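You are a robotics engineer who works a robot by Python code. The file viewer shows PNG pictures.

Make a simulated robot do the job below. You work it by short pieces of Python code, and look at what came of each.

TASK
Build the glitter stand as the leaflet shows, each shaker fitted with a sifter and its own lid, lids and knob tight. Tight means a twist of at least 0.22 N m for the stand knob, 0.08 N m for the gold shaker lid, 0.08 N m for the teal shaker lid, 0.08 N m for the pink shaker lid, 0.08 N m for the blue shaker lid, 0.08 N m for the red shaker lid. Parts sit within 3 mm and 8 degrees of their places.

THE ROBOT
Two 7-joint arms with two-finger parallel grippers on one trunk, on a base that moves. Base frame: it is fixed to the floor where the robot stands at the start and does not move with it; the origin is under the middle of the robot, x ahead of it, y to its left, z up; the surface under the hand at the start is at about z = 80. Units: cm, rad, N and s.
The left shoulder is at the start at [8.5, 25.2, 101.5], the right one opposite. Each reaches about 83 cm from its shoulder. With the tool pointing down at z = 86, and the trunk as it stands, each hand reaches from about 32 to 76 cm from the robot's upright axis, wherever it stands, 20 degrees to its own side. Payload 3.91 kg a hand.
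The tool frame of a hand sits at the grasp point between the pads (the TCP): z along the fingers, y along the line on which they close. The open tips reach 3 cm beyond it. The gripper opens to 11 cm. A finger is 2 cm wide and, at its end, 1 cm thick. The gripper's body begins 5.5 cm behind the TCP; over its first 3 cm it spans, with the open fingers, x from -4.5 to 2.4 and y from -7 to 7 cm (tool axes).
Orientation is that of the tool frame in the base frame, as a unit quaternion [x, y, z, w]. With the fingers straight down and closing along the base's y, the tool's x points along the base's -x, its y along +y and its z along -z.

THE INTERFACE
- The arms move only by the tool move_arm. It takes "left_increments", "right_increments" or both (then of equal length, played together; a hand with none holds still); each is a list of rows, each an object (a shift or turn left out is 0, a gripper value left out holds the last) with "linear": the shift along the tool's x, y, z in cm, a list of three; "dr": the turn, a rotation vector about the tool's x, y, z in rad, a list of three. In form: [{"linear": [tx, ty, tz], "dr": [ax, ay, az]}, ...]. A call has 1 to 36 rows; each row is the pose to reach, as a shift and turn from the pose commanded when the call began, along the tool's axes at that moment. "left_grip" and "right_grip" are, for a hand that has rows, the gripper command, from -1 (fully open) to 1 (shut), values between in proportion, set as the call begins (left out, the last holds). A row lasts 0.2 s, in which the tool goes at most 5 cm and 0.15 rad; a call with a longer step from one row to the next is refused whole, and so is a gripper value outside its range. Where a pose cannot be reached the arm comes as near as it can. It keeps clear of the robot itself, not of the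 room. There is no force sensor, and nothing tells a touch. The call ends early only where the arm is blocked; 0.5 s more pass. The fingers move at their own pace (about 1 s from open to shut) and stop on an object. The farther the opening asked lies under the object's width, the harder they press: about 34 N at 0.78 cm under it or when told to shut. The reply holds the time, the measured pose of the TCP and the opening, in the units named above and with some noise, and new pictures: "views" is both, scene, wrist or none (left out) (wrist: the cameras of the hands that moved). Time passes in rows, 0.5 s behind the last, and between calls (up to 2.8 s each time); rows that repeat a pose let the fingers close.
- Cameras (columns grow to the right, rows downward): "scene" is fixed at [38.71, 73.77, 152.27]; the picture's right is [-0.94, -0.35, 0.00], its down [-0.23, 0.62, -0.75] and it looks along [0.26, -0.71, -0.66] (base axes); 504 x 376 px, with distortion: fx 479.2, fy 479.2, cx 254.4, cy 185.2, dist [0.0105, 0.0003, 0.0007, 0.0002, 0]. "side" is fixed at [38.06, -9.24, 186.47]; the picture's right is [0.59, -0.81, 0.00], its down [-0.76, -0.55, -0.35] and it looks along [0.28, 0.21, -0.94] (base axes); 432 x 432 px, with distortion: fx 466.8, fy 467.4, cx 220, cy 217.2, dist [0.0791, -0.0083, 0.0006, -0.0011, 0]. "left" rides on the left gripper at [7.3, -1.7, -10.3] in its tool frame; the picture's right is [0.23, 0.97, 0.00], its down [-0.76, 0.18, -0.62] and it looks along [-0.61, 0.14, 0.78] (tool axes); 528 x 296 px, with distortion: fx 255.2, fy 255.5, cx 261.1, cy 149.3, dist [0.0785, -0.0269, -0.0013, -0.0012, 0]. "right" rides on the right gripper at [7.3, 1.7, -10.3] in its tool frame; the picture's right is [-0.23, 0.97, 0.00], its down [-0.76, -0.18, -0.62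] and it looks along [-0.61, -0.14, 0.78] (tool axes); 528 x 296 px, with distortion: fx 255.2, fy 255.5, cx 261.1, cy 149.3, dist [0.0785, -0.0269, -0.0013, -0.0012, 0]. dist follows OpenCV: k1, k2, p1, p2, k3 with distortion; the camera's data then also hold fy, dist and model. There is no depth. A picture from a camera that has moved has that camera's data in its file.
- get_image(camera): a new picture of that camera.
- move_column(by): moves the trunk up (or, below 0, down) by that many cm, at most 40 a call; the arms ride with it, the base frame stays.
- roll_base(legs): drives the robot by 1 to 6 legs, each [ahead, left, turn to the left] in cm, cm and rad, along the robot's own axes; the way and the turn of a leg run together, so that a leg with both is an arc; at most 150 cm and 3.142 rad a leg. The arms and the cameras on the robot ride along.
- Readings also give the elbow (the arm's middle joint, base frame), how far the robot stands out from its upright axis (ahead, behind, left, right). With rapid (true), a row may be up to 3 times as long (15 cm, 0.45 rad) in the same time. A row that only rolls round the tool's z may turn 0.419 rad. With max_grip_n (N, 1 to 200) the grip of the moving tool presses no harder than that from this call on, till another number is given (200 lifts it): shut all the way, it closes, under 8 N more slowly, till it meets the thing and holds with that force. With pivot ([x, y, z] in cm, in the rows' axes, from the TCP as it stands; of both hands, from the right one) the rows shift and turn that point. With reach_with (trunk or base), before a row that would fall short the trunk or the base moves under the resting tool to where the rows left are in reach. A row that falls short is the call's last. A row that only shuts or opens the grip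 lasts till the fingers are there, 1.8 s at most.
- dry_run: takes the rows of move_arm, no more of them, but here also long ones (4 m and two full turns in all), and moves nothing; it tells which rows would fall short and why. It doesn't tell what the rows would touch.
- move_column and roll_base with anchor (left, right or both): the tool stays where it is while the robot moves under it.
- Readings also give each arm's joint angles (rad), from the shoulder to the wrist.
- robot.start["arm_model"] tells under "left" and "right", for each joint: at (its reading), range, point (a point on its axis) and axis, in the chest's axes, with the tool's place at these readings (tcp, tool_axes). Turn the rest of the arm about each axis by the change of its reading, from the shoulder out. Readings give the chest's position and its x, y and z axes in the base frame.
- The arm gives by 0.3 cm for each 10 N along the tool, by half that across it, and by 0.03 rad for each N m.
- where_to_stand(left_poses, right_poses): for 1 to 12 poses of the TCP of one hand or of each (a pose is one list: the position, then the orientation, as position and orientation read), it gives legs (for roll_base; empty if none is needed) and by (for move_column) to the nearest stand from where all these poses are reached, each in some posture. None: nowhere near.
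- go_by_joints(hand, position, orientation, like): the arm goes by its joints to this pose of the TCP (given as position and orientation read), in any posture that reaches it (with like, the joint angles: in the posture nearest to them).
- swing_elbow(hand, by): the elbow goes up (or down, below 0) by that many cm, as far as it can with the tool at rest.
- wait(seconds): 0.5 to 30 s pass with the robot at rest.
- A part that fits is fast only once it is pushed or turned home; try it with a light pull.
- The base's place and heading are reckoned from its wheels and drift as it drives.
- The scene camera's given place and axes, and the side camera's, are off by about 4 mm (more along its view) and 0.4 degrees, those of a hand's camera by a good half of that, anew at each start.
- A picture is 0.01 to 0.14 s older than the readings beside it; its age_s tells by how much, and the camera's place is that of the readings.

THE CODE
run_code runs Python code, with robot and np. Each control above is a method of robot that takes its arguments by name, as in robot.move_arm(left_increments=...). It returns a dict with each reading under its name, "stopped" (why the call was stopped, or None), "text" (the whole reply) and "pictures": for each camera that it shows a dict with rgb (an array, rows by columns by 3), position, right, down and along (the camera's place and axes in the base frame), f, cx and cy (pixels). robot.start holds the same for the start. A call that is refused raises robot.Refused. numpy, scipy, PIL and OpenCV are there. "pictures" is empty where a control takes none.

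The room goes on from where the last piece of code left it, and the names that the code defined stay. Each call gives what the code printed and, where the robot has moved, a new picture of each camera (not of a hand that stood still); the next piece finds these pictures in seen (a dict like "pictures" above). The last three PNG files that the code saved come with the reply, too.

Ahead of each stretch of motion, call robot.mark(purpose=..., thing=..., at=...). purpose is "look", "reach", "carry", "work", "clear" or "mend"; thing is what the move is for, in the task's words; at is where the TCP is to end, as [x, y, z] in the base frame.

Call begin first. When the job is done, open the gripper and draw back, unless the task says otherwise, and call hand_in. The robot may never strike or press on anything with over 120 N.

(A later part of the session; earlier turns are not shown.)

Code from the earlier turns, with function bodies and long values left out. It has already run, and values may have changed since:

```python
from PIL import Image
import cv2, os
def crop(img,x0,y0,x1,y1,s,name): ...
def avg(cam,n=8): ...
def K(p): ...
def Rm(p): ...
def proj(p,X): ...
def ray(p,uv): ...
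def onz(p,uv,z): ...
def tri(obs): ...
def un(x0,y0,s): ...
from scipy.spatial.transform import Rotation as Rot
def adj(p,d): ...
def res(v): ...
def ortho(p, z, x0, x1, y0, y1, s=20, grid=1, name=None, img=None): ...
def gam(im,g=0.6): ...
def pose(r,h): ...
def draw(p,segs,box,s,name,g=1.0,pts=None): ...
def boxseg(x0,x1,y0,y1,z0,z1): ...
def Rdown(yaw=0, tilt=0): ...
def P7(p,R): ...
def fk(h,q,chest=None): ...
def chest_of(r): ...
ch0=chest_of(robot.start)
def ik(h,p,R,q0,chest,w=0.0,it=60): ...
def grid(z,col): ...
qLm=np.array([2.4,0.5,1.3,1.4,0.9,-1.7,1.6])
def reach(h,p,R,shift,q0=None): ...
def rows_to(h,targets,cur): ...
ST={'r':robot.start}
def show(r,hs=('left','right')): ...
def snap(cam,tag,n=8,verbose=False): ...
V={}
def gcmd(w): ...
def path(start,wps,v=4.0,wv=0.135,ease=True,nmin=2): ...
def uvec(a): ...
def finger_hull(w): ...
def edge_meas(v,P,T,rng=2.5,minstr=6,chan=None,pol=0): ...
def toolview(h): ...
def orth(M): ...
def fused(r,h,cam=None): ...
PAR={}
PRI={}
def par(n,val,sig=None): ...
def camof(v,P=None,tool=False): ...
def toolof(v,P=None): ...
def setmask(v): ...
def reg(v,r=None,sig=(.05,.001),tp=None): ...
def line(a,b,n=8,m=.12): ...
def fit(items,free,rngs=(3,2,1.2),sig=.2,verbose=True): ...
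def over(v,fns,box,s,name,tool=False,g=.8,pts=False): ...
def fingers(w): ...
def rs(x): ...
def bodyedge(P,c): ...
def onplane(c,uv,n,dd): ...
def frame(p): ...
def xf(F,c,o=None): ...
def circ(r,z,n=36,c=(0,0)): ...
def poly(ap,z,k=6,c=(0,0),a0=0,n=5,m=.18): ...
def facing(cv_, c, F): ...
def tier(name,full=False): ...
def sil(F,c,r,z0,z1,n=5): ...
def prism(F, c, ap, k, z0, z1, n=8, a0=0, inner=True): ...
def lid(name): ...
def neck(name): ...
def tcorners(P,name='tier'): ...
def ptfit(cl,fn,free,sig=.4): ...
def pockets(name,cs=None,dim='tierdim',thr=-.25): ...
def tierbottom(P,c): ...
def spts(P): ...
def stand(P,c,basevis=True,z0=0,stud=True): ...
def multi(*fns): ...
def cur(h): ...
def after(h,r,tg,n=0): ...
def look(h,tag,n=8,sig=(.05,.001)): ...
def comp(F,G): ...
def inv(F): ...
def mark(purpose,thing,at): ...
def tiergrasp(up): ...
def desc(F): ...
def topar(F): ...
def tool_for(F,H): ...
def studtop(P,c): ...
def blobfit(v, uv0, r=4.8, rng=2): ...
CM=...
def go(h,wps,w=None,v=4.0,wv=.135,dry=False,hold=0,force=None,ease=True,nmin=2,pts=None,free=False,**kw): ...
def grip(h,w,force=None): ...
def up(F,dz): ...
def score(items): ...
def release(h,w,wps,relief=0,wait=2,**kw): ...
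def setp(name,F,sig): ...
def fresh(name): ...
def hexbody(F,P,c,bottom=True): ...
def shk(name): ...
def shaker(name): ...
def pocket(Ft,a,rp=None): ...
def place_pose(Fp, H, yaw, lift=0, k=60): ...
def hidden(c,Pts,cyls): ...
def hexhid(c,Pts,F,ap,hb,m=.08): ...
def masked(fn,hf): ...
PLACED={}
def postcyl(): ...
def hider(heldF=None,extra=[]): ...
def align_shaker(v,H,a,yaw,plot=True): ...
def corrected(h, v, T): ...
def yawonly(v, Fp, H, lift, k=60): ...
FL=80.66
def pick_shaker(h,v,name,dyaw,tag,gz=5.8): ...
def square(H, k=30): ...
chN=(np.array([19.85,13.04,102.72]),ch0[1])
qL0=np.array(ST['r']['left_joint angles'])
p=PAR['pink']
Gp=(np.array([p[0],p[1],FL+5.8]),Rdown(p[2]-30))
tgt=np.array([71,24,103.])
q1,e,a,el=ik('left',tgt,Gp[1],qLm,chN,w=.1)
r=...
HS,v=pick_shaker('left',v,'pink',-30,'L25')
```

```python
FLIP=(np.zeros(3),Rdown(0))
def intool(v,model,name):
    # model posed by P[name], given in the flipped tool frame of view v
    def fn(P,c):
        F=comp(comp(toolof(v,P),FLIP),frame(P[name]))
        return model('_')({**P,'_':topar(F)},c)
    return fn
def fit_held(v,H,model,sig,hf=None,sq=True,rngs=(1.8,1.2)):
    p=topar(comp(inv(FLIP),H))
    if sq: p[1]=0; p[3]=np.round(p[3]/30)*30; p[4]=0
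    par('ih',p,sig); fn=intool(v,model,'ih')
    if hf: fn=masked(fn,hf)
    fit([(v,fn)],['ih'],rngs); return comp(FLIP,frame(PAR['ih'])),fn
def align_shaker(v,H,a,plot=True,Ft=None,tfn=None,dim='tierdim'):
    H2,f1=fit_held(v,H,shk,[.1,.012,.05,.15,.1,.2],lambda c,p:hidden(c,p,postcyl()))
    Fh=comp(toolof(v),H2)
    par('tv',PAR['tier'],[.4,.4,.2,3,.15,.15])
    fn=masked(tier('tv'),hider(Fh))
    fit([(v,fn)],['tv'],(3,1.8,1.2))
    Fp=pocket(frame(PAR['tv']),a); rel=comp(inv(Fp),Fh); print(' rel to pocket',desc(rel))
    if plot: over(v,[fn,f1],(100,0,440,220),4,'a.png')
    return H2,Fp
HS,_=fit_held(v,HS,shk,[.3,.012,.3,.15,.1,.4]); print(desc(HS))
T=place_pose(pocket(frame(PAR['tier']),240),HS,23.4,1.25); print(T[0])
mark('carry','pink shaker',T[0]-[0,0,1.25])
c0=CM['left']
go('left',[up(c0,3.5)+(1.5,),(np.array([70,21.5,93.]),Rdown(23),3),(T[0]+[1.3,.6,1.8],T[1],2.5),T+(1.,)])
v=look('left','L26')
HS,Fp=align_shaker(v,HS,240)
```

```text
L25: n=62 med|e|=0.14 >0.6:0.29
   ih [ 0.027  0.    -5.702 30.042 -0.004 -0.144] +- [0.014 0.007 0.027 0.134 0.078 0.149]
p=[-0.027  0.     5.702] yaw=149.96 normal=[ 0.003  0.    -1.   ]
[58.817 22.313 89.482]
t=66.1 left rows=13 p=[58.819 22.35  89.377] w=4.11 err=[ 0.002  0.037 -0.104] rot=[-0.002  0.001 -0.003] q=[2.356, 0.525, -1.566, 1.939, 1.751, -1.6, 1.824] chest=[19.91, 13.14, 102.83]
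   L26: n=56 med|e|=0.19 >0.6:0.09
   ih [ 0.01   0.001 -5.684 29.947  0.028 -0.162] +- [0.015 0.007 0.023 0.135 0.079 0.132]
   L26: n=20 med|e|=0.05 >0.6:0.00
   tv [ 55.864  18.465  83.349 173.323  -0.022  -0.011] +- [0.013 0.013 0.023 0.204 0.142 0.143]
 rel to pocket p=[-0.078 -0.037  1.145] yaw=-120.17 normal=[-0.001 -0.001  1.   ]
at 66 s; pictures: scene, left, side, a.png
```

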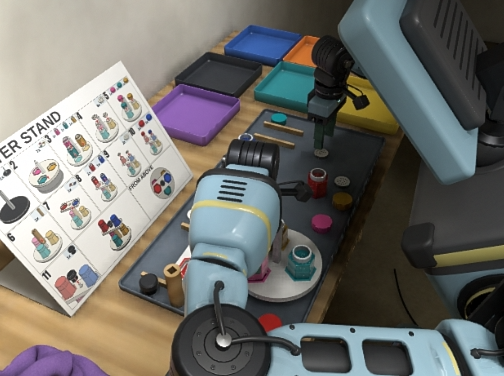

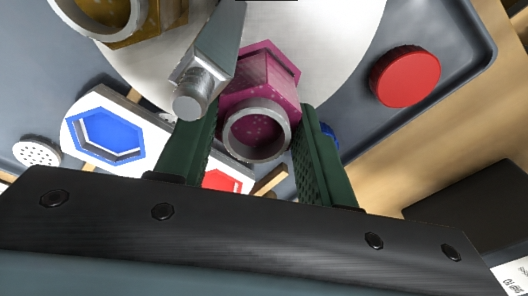

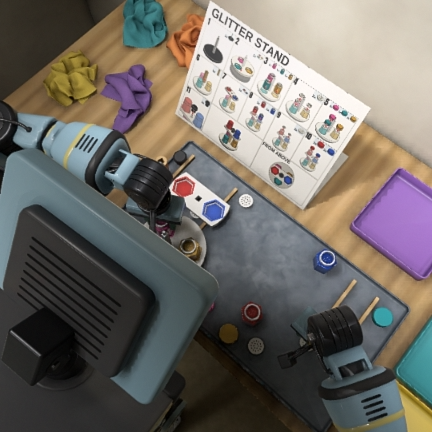

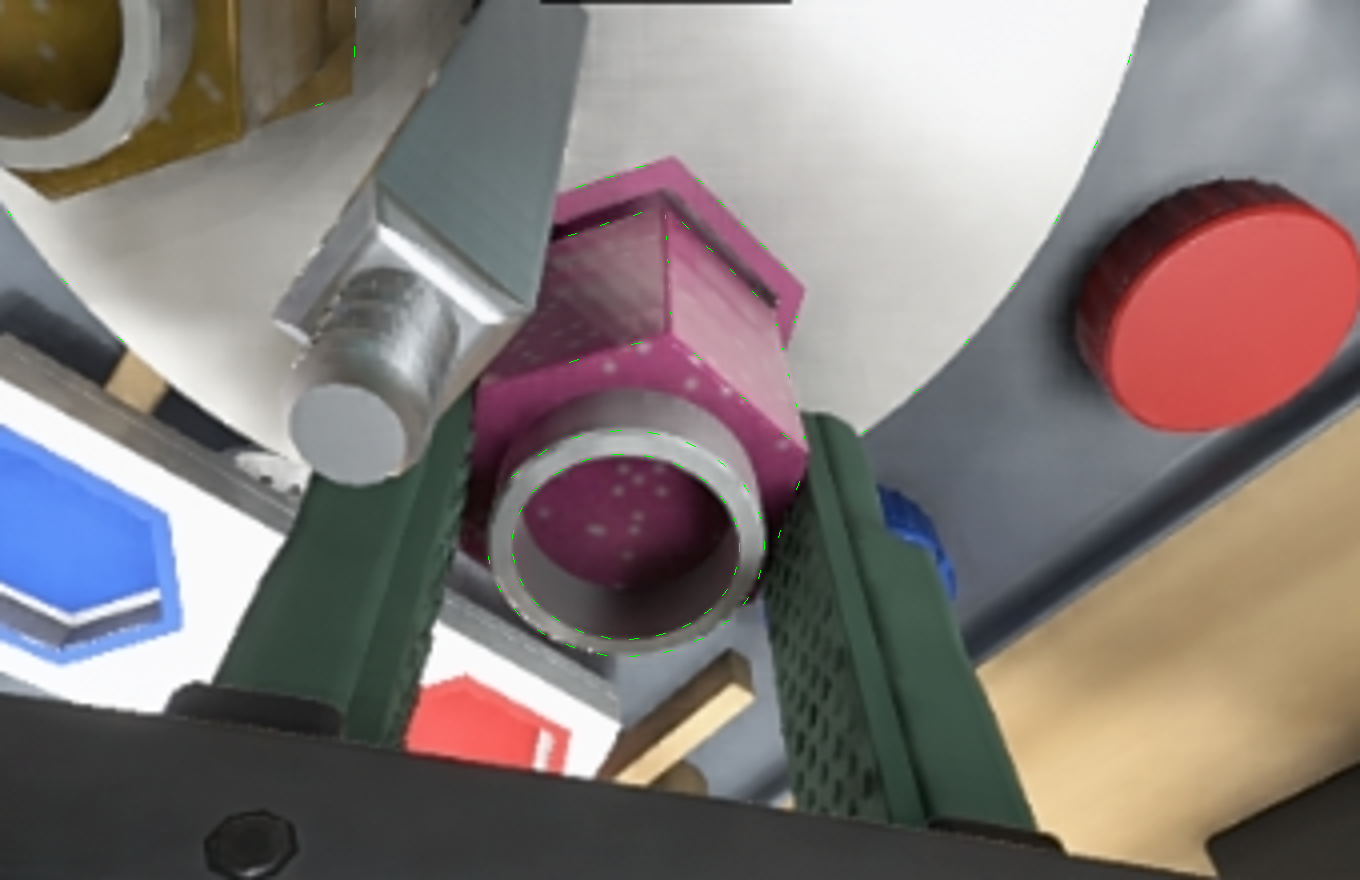

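```python
T1=corrected('left',v,yawonly(v,Fp,HS,1.05)); T2=up(T1,-1.05)
go('left',[T1+(.1,),T2+(.3,)],ease=False)
v=look('left','L27')
HS,Fp=align_shaker(v,HS,240)
```

```text
t=67.5 left rows=5 p=[58.686 22.257 88.358] w=4.11 err=[-0.05  -0.029  0.022] rot=[-0.003  0.001 -0.006] q=[2.337, 0.525, -1.576, 1.948, 1.728, -1.587, 1.831] chest=[19.89, 13.15, 102.84]
   L27: n=49 med|e|=0.18 >0.6:0.27
   ih [ 0.007 -0.001 -5.672 29.958  0.025 -0.161] +- [0.024 0.008 0.025 0.141 0.081 0.17 ]
   L27: n=20 med|e|=0.05 >0.6:0.00
   tv [ 55.808  18.437  83.365 173.369   0.      0.004] +- [0.013 0.012 0.023 0.203 0.14  0.139]
 rel to pocket p=[-0.013  0.045  0.121] yaw=-120.21 normal=[-0.    -0.002  1.   ]
at 68 s; pictures: scene, left, side, a.png
```

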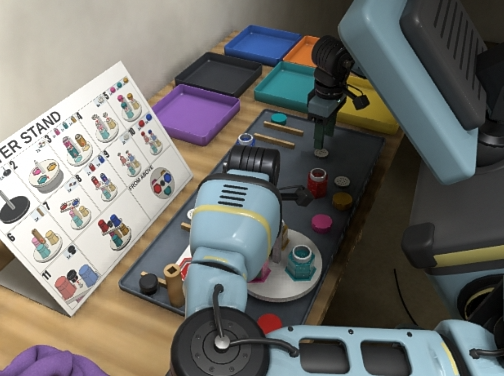

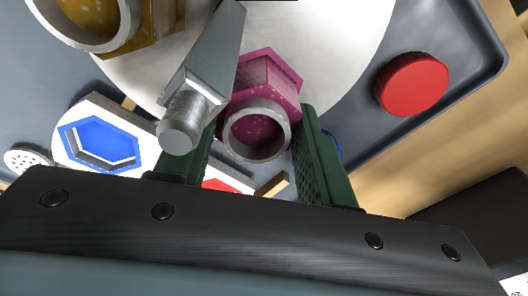

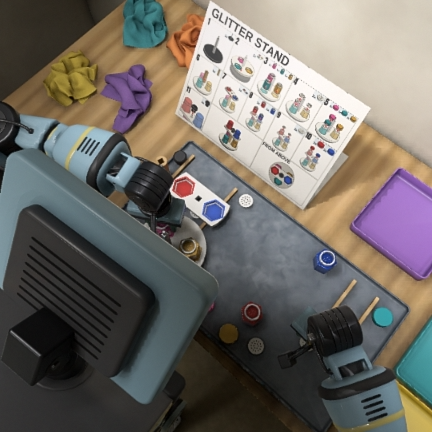

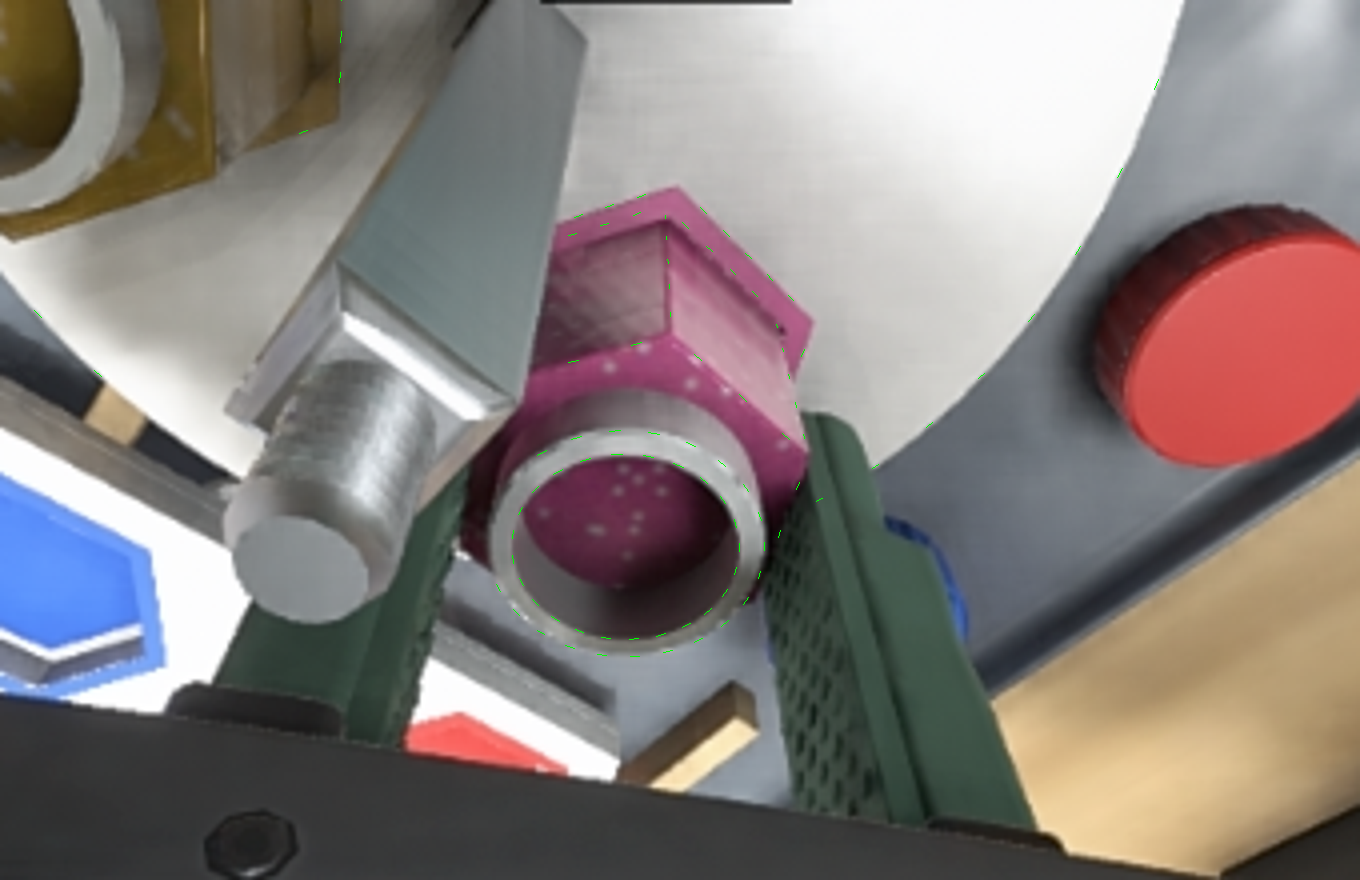

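```python
PLACED['pink']=240
c0=CM['left']
mark('clear','pink shaker',c0[0]+[0,0,5])
release('left',5.6,[up(c0,5)],relief=-.05,v=2.)
vq=look('left','L28')
s1=np.array([76.45,11.15,84.5])
wps=[(np.array([67,20,94.]),Rdown(10)),(s1+[0,0,3.5],Rdown(-10),3.5)]
t=go('left',wps+[(s1,Rdown(-10))],dry=True)
assert 'every row' in t
mark('reach','sifter',s1)
go('left',wps,w=5.0,v=4.5)
v=look('left','L29')
def tile(items,name):
    ims=[]
    for v_,c_,hw_,g in items:
        x,y=int(c_[0]),int(c_[1]); im=np.pad(gam(v_['rgb'],g),((60,60),(60,60),(0,0)))[y+60-hw_:y+60+hw_,x+60-hw_:x+60+hw_]
        ims.append(np.array(Image.fromarray(im).resize((500,500),Image.BICUBIC)))
    while len(ims)%3: ims.append(ims[0]*0)
    Image.fromarray(np.vstack([np.hstack(ims[i:i+3]) for i in range(0,len(ims),3)])).save(name)
tile([(V['L27'],(28,160),32,.8),(V['R13'],(402,118),30,.8),(V['R13'],(40,146),28,.6),(V['R21'],(42,202),30,.6),(V['R15'],(430,150),32,.7),(V['L29'],(262,80),40,.8)],'a.png')
```

```text
t=69.5 left rows=7 p=[58.73  22.328 93.224] w=5.61 err=[-0.006  0.043 -0.112] rot=[-0.003  0.001  0.003] q=[2.412, 0.518, -1.524, 1.909, 1.82, -1.653, 1.822] chest=[19.78, 13.02, 102.97]
9 rows: every row is in reach
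t=71.6 left rows=8 p=[76.42  11.236 88.104] w=5.01 err=[-0.03   0.086  0.104] rot=[-0.004  0.004 -0.002] q=[2.286, -0.08, -1.574, 0.777, 1.658, -1.637, 0.684] chest=[19.88, 12.89, 102.42]
at 72 s; pictures: scene, left, side, a.png
```

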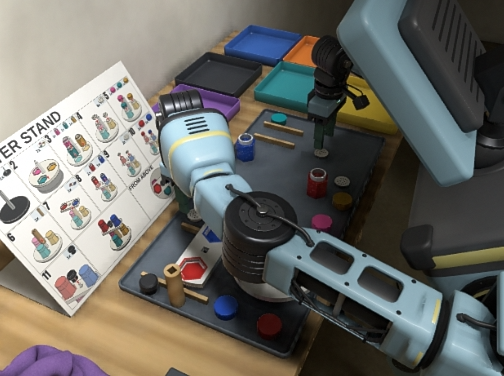

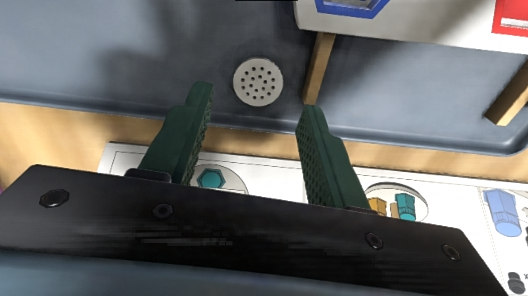

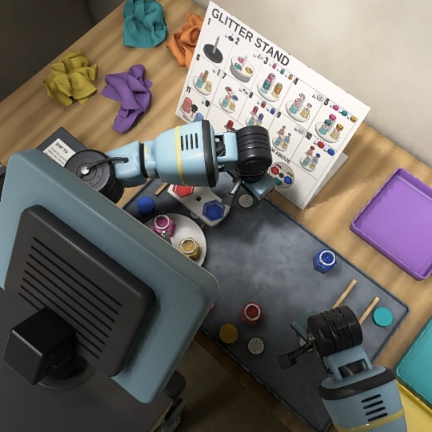

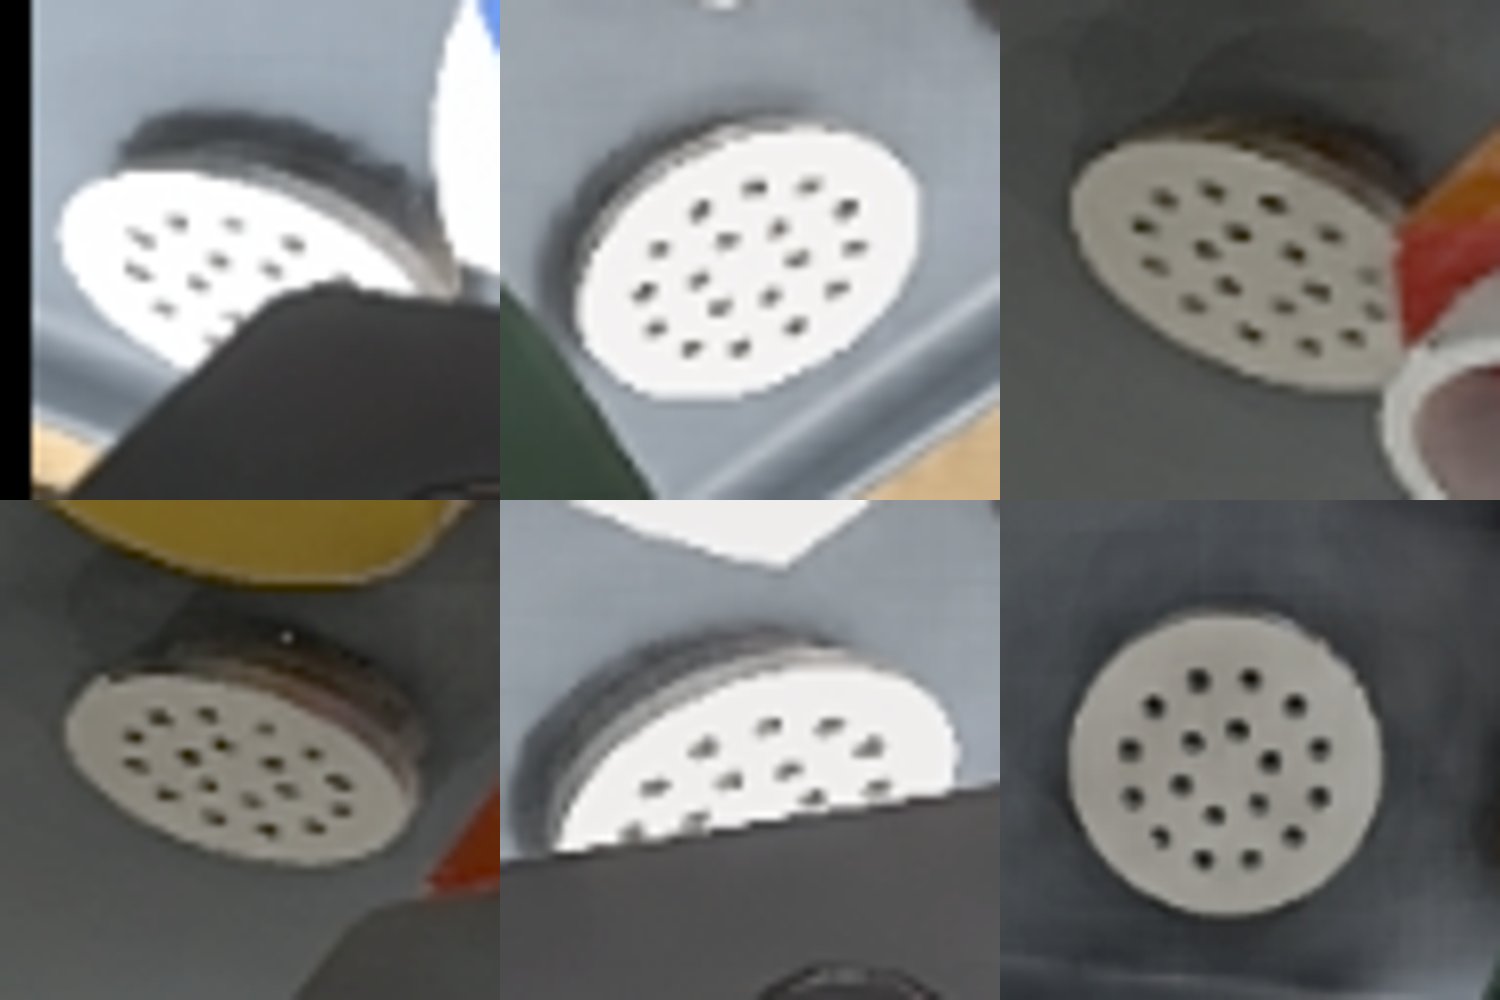

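```python
print(ST['r']['left_elbow'],ST['r']['right_elbow'])
par('sfdim',[1.68,1.1,.28,1.35],[.1,.3,.15,.1])  # r, height, flange thickness, plug r
def sft(name,low=False):
    def fn(P,c):
        F=frame(P[name]); r_,H_,th,rp=P['sfdim']   # origin at the centre of the top face
        o=[xf(F,circ(r_,0,32),{'rng':2.5,'pol':0})]
        if low:
            k=xf(F,circ(r_,-th,32),{'rng':1.2,'minstr':3}); k[2]['vis']=facing(k,c,F)>.55; o.append(k)
            k=xf(F,circ(rp,-H_,32),{'rng':1.5,'minstr':3}); k[2]['vis']=facing(k,c,F)>.65; o.append(k)
        return o
    return fn
def sifter(name,low=False):
    return lambda P,c: sft('_',low)({**P,'_':[*P[name],P['floor'][0]+P['sfdim'][1]]},c)
par('s1',[76.45,11.15],1); par('s2',[49.85,-10.0],1); par('s3',onz(camof(V['R22']),un(150,0,5)(583,413),81.8)[0][:2],1)
PAR['s1'][:]=onz(camof(V['L29']),[258,82],81.8)[0][:2]
hr=lambda c,p: hidden(c,p,[(PAR['red'][:2],2.4,80.6,86.3)])
PRI['floor']=(np.array([80.66]),np.array([.05]))
for t in('R13','R15','R20','R21'): PRI['n_'+t][1][:]=[.07]*3+[.0015]*3
its=[(V['L29'],sifter('s1')),(V['L25'],sifter('s1')),(V['R13'],multi(sifter('s1'),masked(sifter('s2'),hr),shaker('teal'),shaker('red'),lid('goldlid'),lid('pinklid'))),(V['R21'],multi(sifter('s2'),lid('goldlid'),lid('pinklid'))),(V['R22'],sifter('s3')),(V['side0'],multi(sifter('s1'),sifter('s2'))),(V['scene0'],multi(sifter('s1'),sifter('s2'))),(V['right0'],sifter('s2'))]
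fit(its,['s1','s2','s3','sfdim','n_L29','n_L25','n_R13','n_R21','n_R22','liddim','goldlid','pinklid'],(3,1.8,1.2))
over(V['R21'],[sifter('s2',True),lid('goldlid')],(5,130,95,230),12,'a.png',g=.5)
over(V['L27'],[sifter('s1',True)],(0,130,70,180),16,'b.png',g=1.3)
```

```text
[54.42, 32.52, 104.95] [36.85, -42.02, 102.7]
   L29: n=31 med|e|=0.08 >0.6:0.06
   L25: n=11 med|e|=0.13 >0.6:0.00
   R13: n=243 med|e|=0.17 >0.6:0.07
   R21: n=71 med|e|=0.12 >0.6:0.06
   R22: n=32 med|e|=0.13 >0.6:0.00
   side0: n=64 med|e|=0.06 >0.6:0.00
   scene0: n=64 med|e|=0.09 >0.6:0.00
   right0: n=32 med|e|=0.04 >0.6:0.00
   s1 [76.409 11.172] +- [0.017 0.013]
   s2 [ 49.863 -10.009] +- [0.01  0.013]
   s3 [ 57.128 -18.515] +- [0.054 0.051]
   sfdim [1.692 0.994 0.28  1.35 ] +- [0.004 0.013 0.15  0.1  ]
   n_L29 [ 0.    -0.059 -0.039 -0.     0.     0.   ] +- [0.023 0.017 0.039 0.001 0.001 0.001]
   n_L25 [ 0.028 -0.045  0.018 -0.    -0.     0.   ] +- [0.027 0.02  0.045 0.001 0.001 0.001]
   n_R13 [-0.002 -0.066 -0.052  0.     0.     0.   ] +- [0.009 0.008 0.014 0.001 0.001 0.   ]
   n_R21 [ 0.021 -0.02   0.023 -0.    -0.    -0.   ] +- [0.027 0.043 0.044 0.001 0.001 0.001]
   n_R22 [-0.     0.     0.045 -0.    -0.     0.   ] +- [0.05  0.05  0.041 0.001 0.001 0.001]
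   liddim [2.063 1.561] +- [0.013 0.032]
   goldlid [48.435 -3.699] +- [0.021 0.027]
   pinklid [50.811  4.501] +- [0.017 0.019]
at 72 s; pictures: a.png, b.png
```

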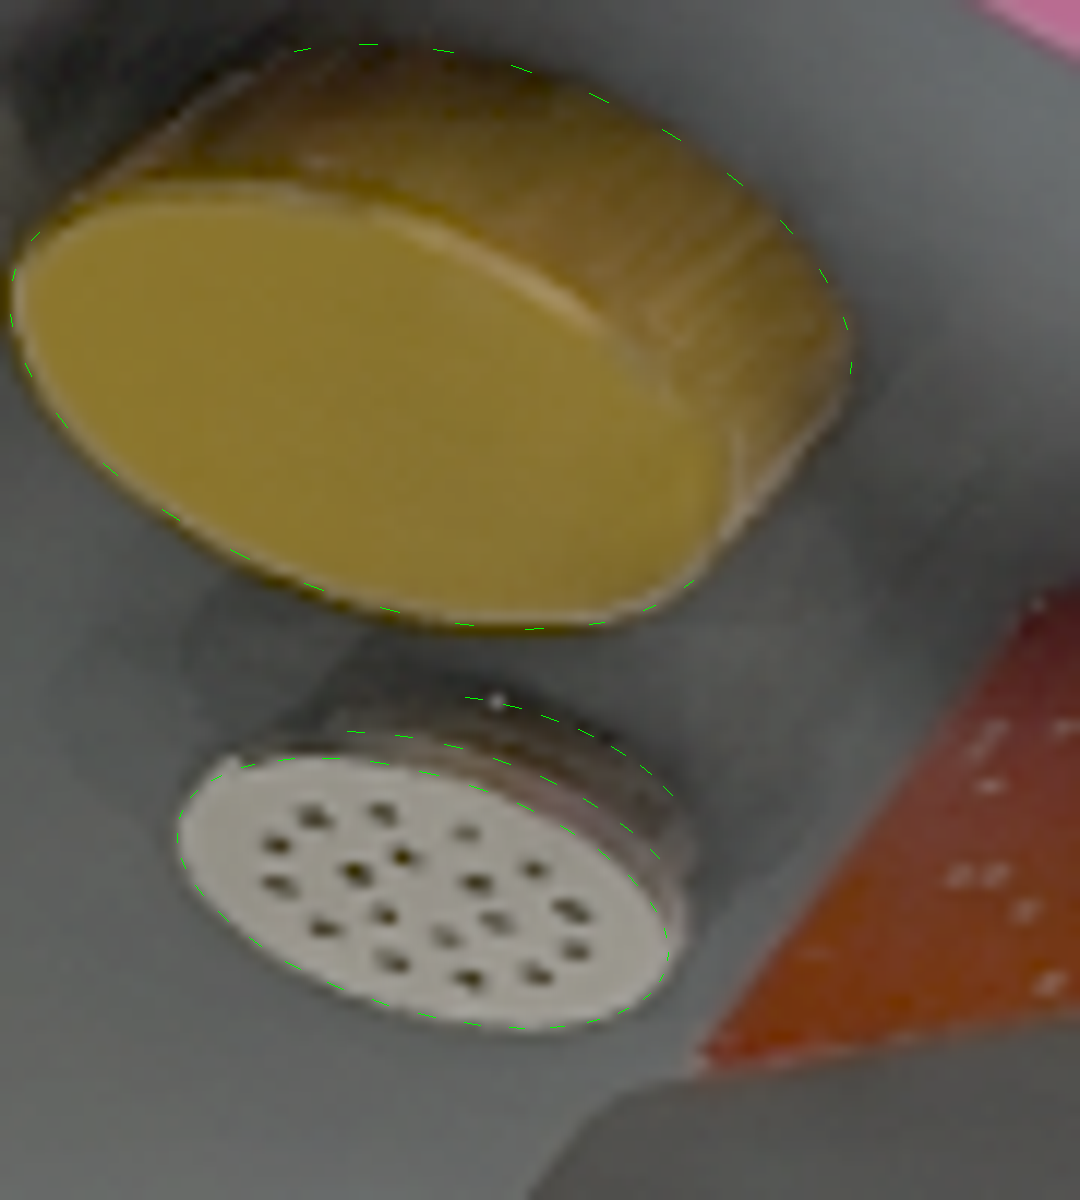

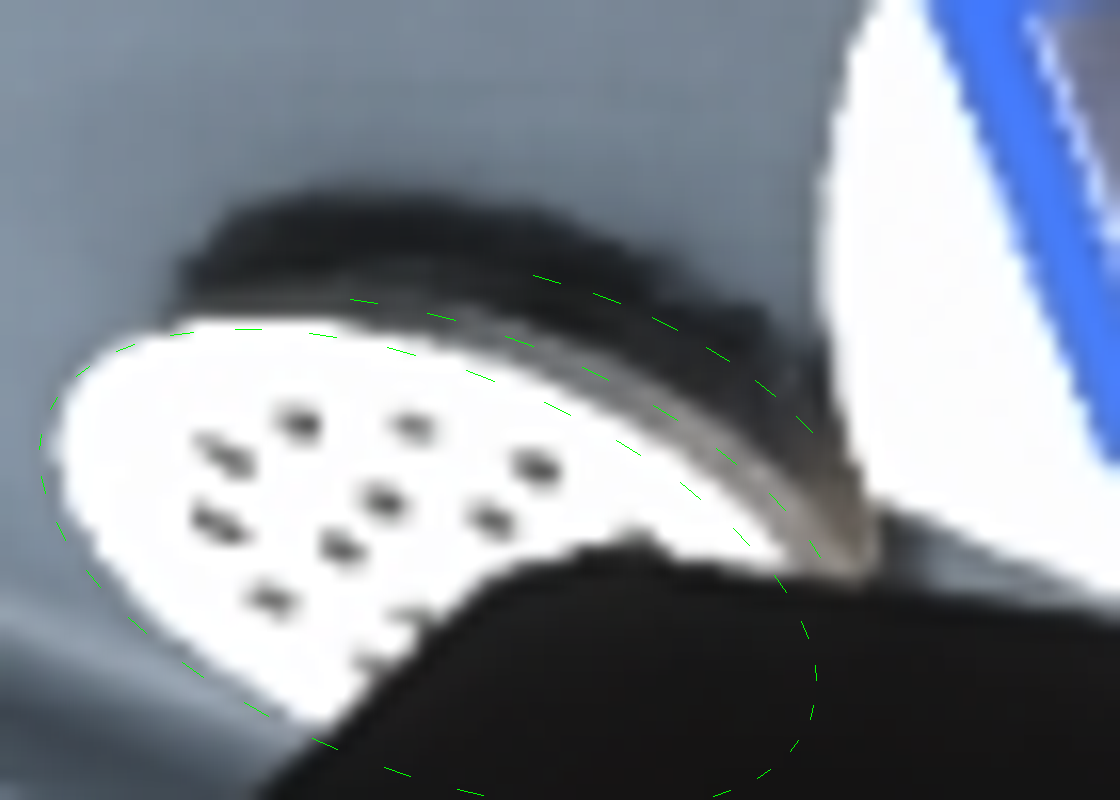

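```python
PAR['sfdim'][:]=[1.692,1.03,.38,1.36]
u=un(170,0,4)
# divider end top centre and rim points, from several views
X,e=tri([(camof(V['L24']),un(100,0,4)(360,122)),(camof(V['L25']),un(100,0,4)(290,218)),(camof(V['L23']),un(0,0,3)(472,77))]); print('divider end',X,e)
ortho(camof(V['L29']),X[2],70,83,4,19,60,1,'a.png')
ortho(camof(V['side0']),X[2],70,83,4,19,60,1,'b.png')
ortho(camof(V['R13']),81.2,70,83,4,19,60,1,'c.png');
```

```text
divider end [77.636 14.905 81.784] [array([ 0.16, -1.1 ]), array([ 1.43, -0.92]), array([-0.8 ,  1.14])]
at 72 s; pictures: a.png, b.png, c.png
```

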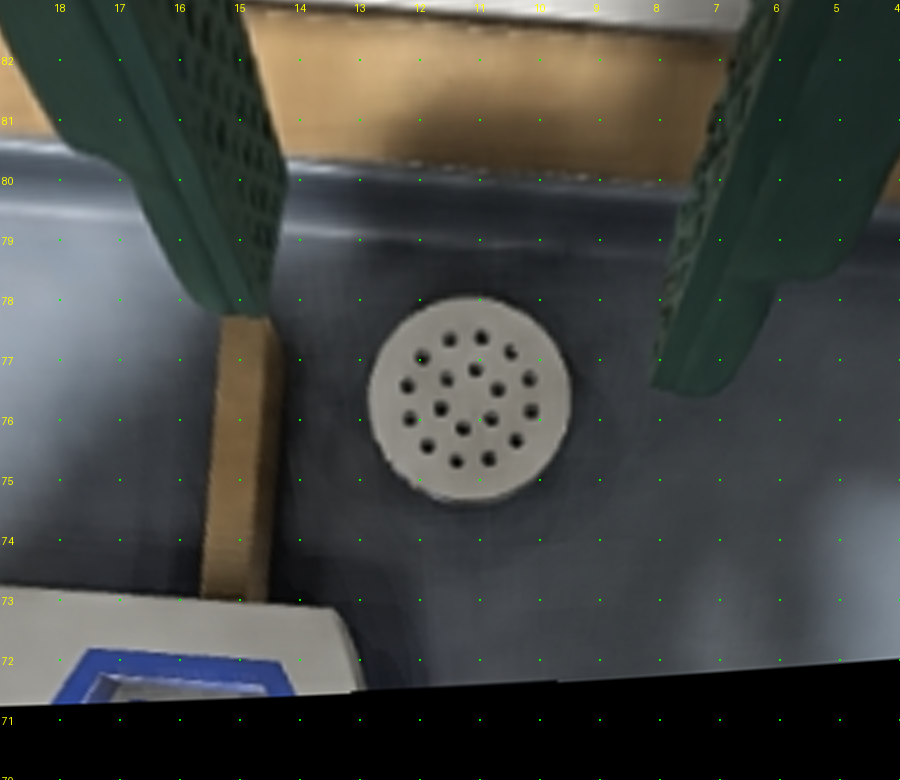

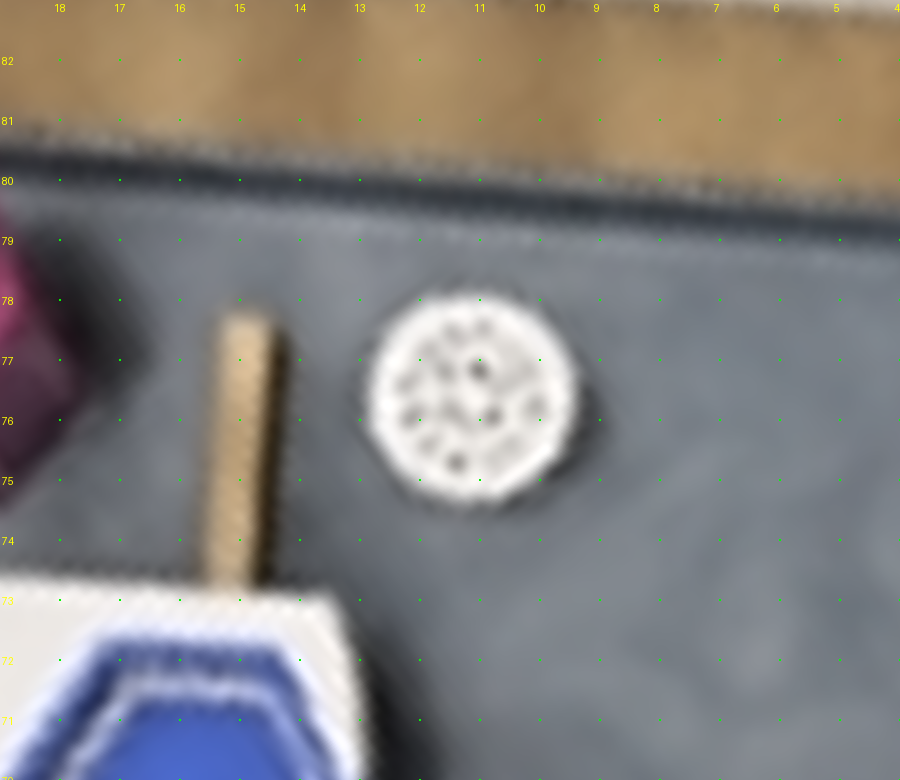

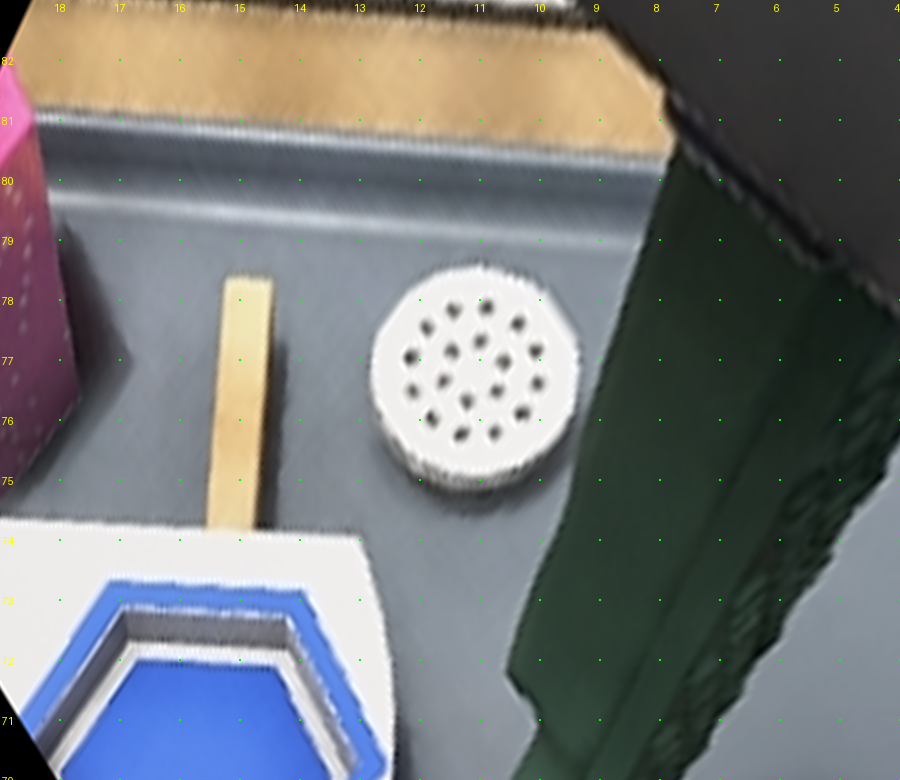

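```python
SFT=FL+1.02  # sifter top on the tray
def sf_fit(v,guess,sig=(.4,.4,.25,.01,.3,.3),hf=None,rngs=(3,1.8,1.2)):
    par('sv',list(guess)+[0,0,0],sig)
    def fn(P,c):
        F=frame(P['sv']); k=xf(F,circ(P['sfdim'][0],0,48),{'rng':3}); return [k]
    f=masked(fn,hf) if hf else fn
    fit([(v,f)],['sv'],rngs); return frame(PAR['sv']),f
T=(np.array([*PAR['s1'],SFT-.40+3]),Rdown(-4))
G=(CM['left'][0]+T[0]-toolof(V['L29'])[0],T[1])
go('left',[G],w=4.0,v=1.0)
v=look('left','L30'); v['mask']=v['bmask']|cv2.erode(v['fmask'].astype(np.uint8),np.ones((3,3)))>0
F,f=sf_fit(v,[*PAR['s1'],SFT]); print('in tool',comp(inv(toolof(v)),F)[0])
over(v,[f,lambda P,c:[xf(toolof(v),k) for k in fingers(v['w'])(P,c)]],(180,50,350,170),8,'a.png')
```

```text
t=73.2 left rows=6 p=[76.351 11.276 84.2  ] w=4.02 err=[-0.089  0.131 -0.015] rot=[-0.    -0.002 -0.002] q=[2.241, -0.068, -1.63, 0.81, 1.655, -1.564, 0.805] chest=[19.87, 12.88, 102.45]
   L30: n=46 med|e|=0.06 >0.6:0.04
   sv [76.311 11.3   81.666  0.    -0.013 -0.015] +- [0.021 0.006 0.035 0.01  0.276 0.273]
in tool [0.045 0.021 2.534]
at 73 s; pictures: scene, left, side, a.png
```

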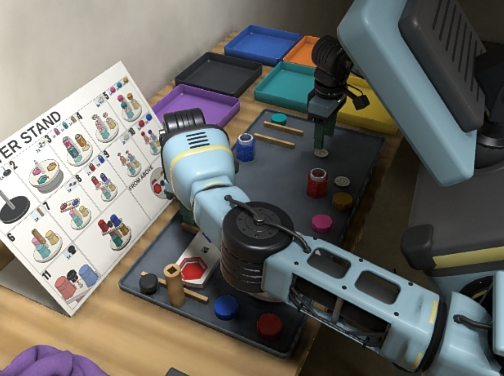

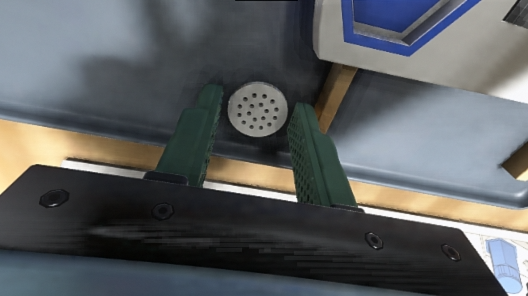

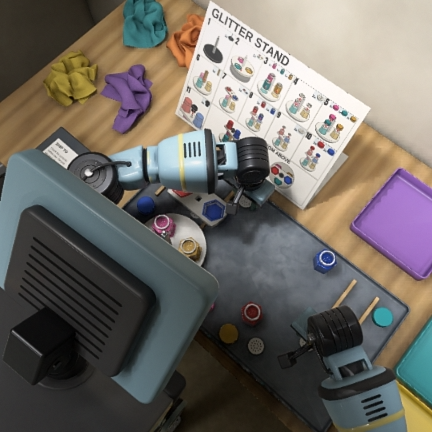

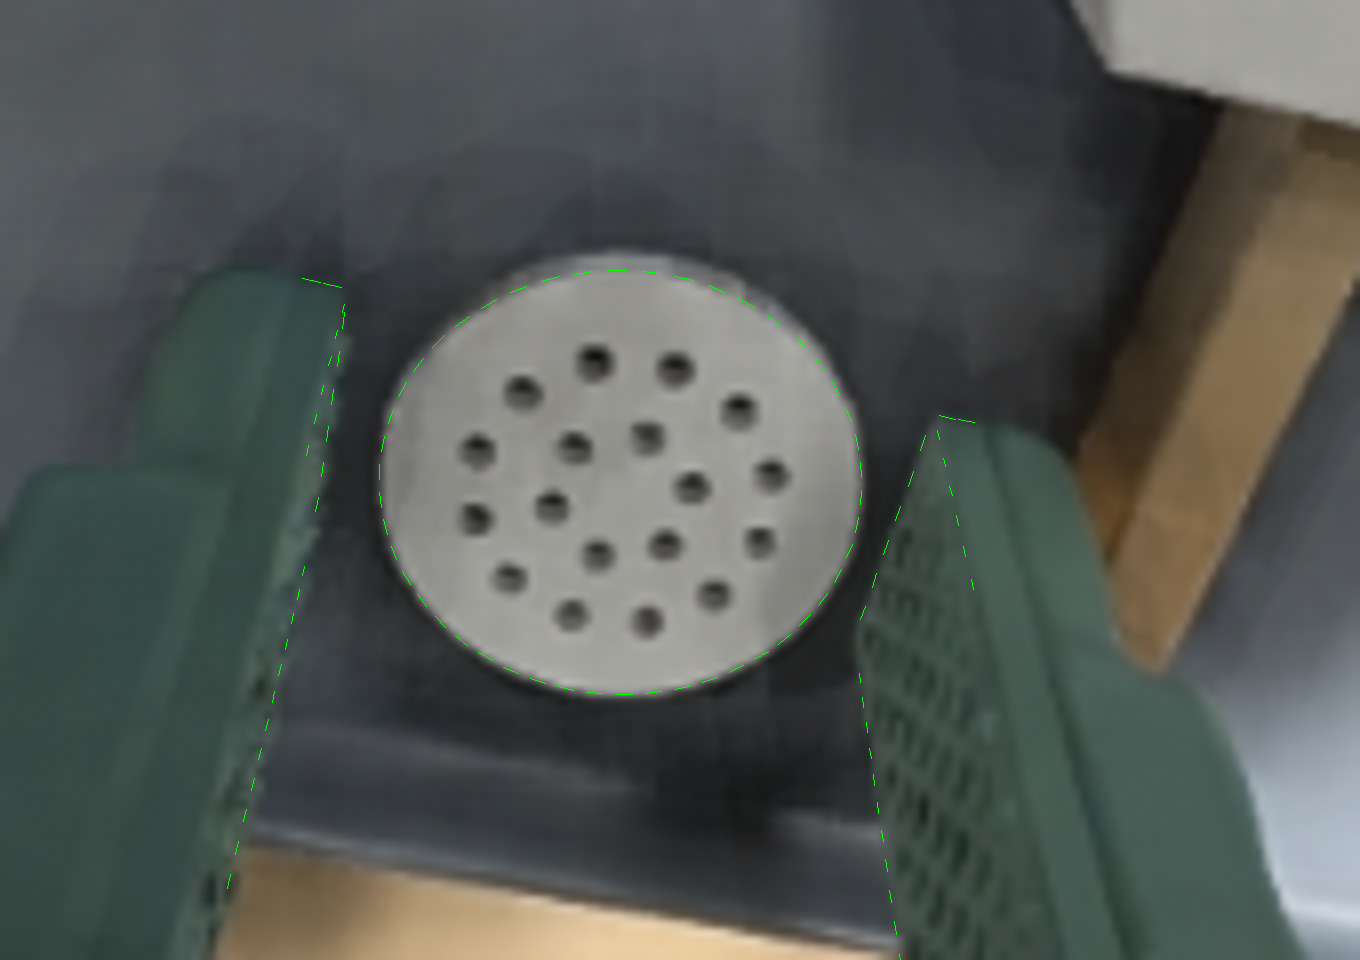

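```python
PAR['sfdim'][2]=.3
go('left',None,pts=[up(CM['left'],.13)])
grip('left',0,20)
def heldsf(v):
    v['mask']=v['bmask']|(cv2.erode(v['fmask'].astype(np.uint8),np.ones((3,3)))>0)
    g=toolof(v); F,f=sf_fit(v,g[0]+g[1]@[0,0,2.62],(.3,.3,.25,.01,1,1))
    H=comp(inv(g),F); print(' in tool',desc(H)); return H,f
v=look('left','L31'); HF,f=heldsf(v)
assert 3.1<ST['r']['left_grip_width']<3.6
PAR['tier'][:4]=[55.9,18.47,83.35,173.35]
POCKZ=-.75
def neckpos(a,Ft=None):
    return comp(Ft or frame(PAR['tier']),(PAR['tierdim'][1]*uvec(a)+[0,0,POCKZ+PAR['shdim'][0]],np.eye(3)))[0]
N=neckpos(240); print(N)
Ry=Rdown(-60)
T=(N+[0,0,1.03+.5]-Ry@HF[0],Ry)
mark('carry','sifter for the pink shaker',T[0]-[0,0,1.2])
c0=CM['left']
wps=[up(c0,2.5)+(1.2,),(np.array([72,16,92.]),Rdown(-20),3.5),(np.array([63,23,94.2]),Rdown(-50),3),T+(1.5,)]
go('left',wps,dry=True)
```

```text
t=73.6 left rows=1 p=[76.307 11.268 84.267] w=4.02 err=[-0.133  0.123 -0.077] rot=[-0.    -0.001 -0.002] q=[2.243, -0.068, -1.63, 0.81, 1.656, -1.566, 0.805] chest=[19.87, 12.88, 102.45]
t=74.5 left rows=1 p=[76.321 11.283 84.276] w=3.21 err=[-0.118  0.138 -0.069] rot=[-0.    -0.001 -0.002] q=[2.243, -0.068, -1.63, 0.808, 1.656, -1.566, 0.805] chest=[19.87, 12.89, 102.45]
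   L31: n=32 med|e|=0.10 >0.6:0.09
   sv [76.257 11.291 81.682 -0.    -0.269  0.208] +- [0.043 0.01  0.078 0.01  0.65  0.734]
 in tool p=[0.069 0.005 2.594] yaw=175.90 normal=[-0.005  0.005 -1.   ]
[58.761 22.316 88.18 ]
13 rows: every row is in reach
at 75 s; pictures: scene, left, side
```

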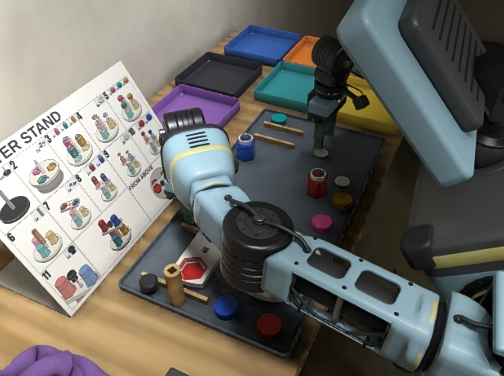

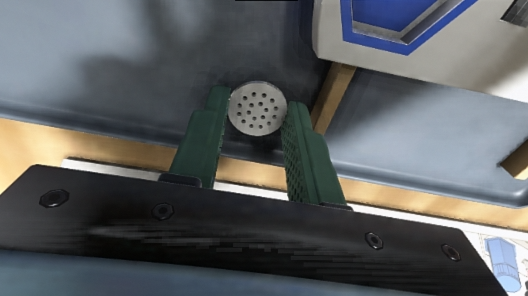

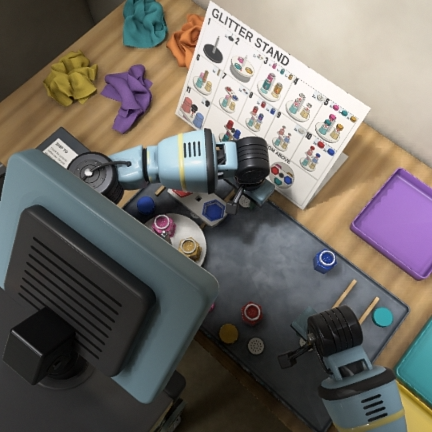

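```python
Ry=Rdown(15)
T=(N+[0,0,1.03+.45]-Ry@HF[0],Ry)
wps=[up(c0,2.5)+(1.2,),(np.array([72,16,92.]),Rdown(2),3.5),(np.array([63.5,22.5,94.]),Rdown(12),3),T+(1.5,)]
go('left',wps)
v=look('left','L32'); HF,f=heldsf(v)
def seated(name):
    return lambda P,c: shk(name)(P,c)
def sfhid(c,Pts,F,r=1.8,h=1.05):
    return hidden(c,Pts,[(F[0][:2],r,F[0][2]-.35,F[0][2]+.02),(F[0][:2],1.45,F[0][2]-h,F[0][2]-.3)])
def find_shaker(v,Fp,hf,name='sh',withtier=None):
    par(name,[*(Fp[0]+[0,0,POCKZ+.8]),PAR['tier'][3],0,0],[.3,.3,.12,1.5,.1,.1])
    def fn(P,c):
        o=shk(name)(P,c); F=frame(P[name])
        o=o[:6]+o[7:]      # the bottom edge is inside the pocket
        for k in o[:6]: k[2]['vis']=k[2]['vis']&(k[0][:,2]>F[0][2]+.9)
        # neck foot and neck sides
        k=xf(F,circ(P['shdim'][1],P['shdim'][4],24)); k[2]['vis']=facing(k,c,F)>.15; o.append(k)
        return o
    f=masked(fn,hf); fit([(v,f)],[name],(3,1.8,1.2)); return frame(PAR[name]),f
Fs=comp(toolof(v),HF)
Fk,f2=find_shaker(v,pocket(frame(PAR['tier']),240),lambda c,p:sfhid(c,p,Fs)|hidden(c,p,postcyl()))
print('sifter top rel. to neck top',Fs[0]-Fk[0]-[0,0,PAR['shdim'][0]])
over(v,[f,f2],(170,10,360,170),8,'a.png')
```

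```text
t=77.7 left rows=13 p=[58.742 22.395 92.295] w=3.21 err=[-0.087  0.066  0.041] rot=[-0.003 -0.003  0.002] q=[2.4, 0.518, -1.522, 1.92, 1.801, -1.649, 1.679] chest=[19.88, 12.88, 102.43]
   L32: n=30 med|e|=0.11 >0.6:0.10
   sv [58.746 22.389 89.587  0.    -0.029 -0.102] +- [0.043 0.019 0.082 0.01  0.652 0.771]
 in tool p=[0.002 0.002 2.708] yaw=-164.88 normal=[-0.    -0.003 -1.   ]
   L32: n=38 med|e|=0.21 >0.6:0.24
   sh [ 58.704  22.364  82.672 173.175  -0.009   0.006] +- [0.03  0.024 0.089 0.435 0.098 0.098]
sifter top rel. to neck top [0.042 0.025 1.336]
at 78 s; pictures: scene, left, side, a.png
```

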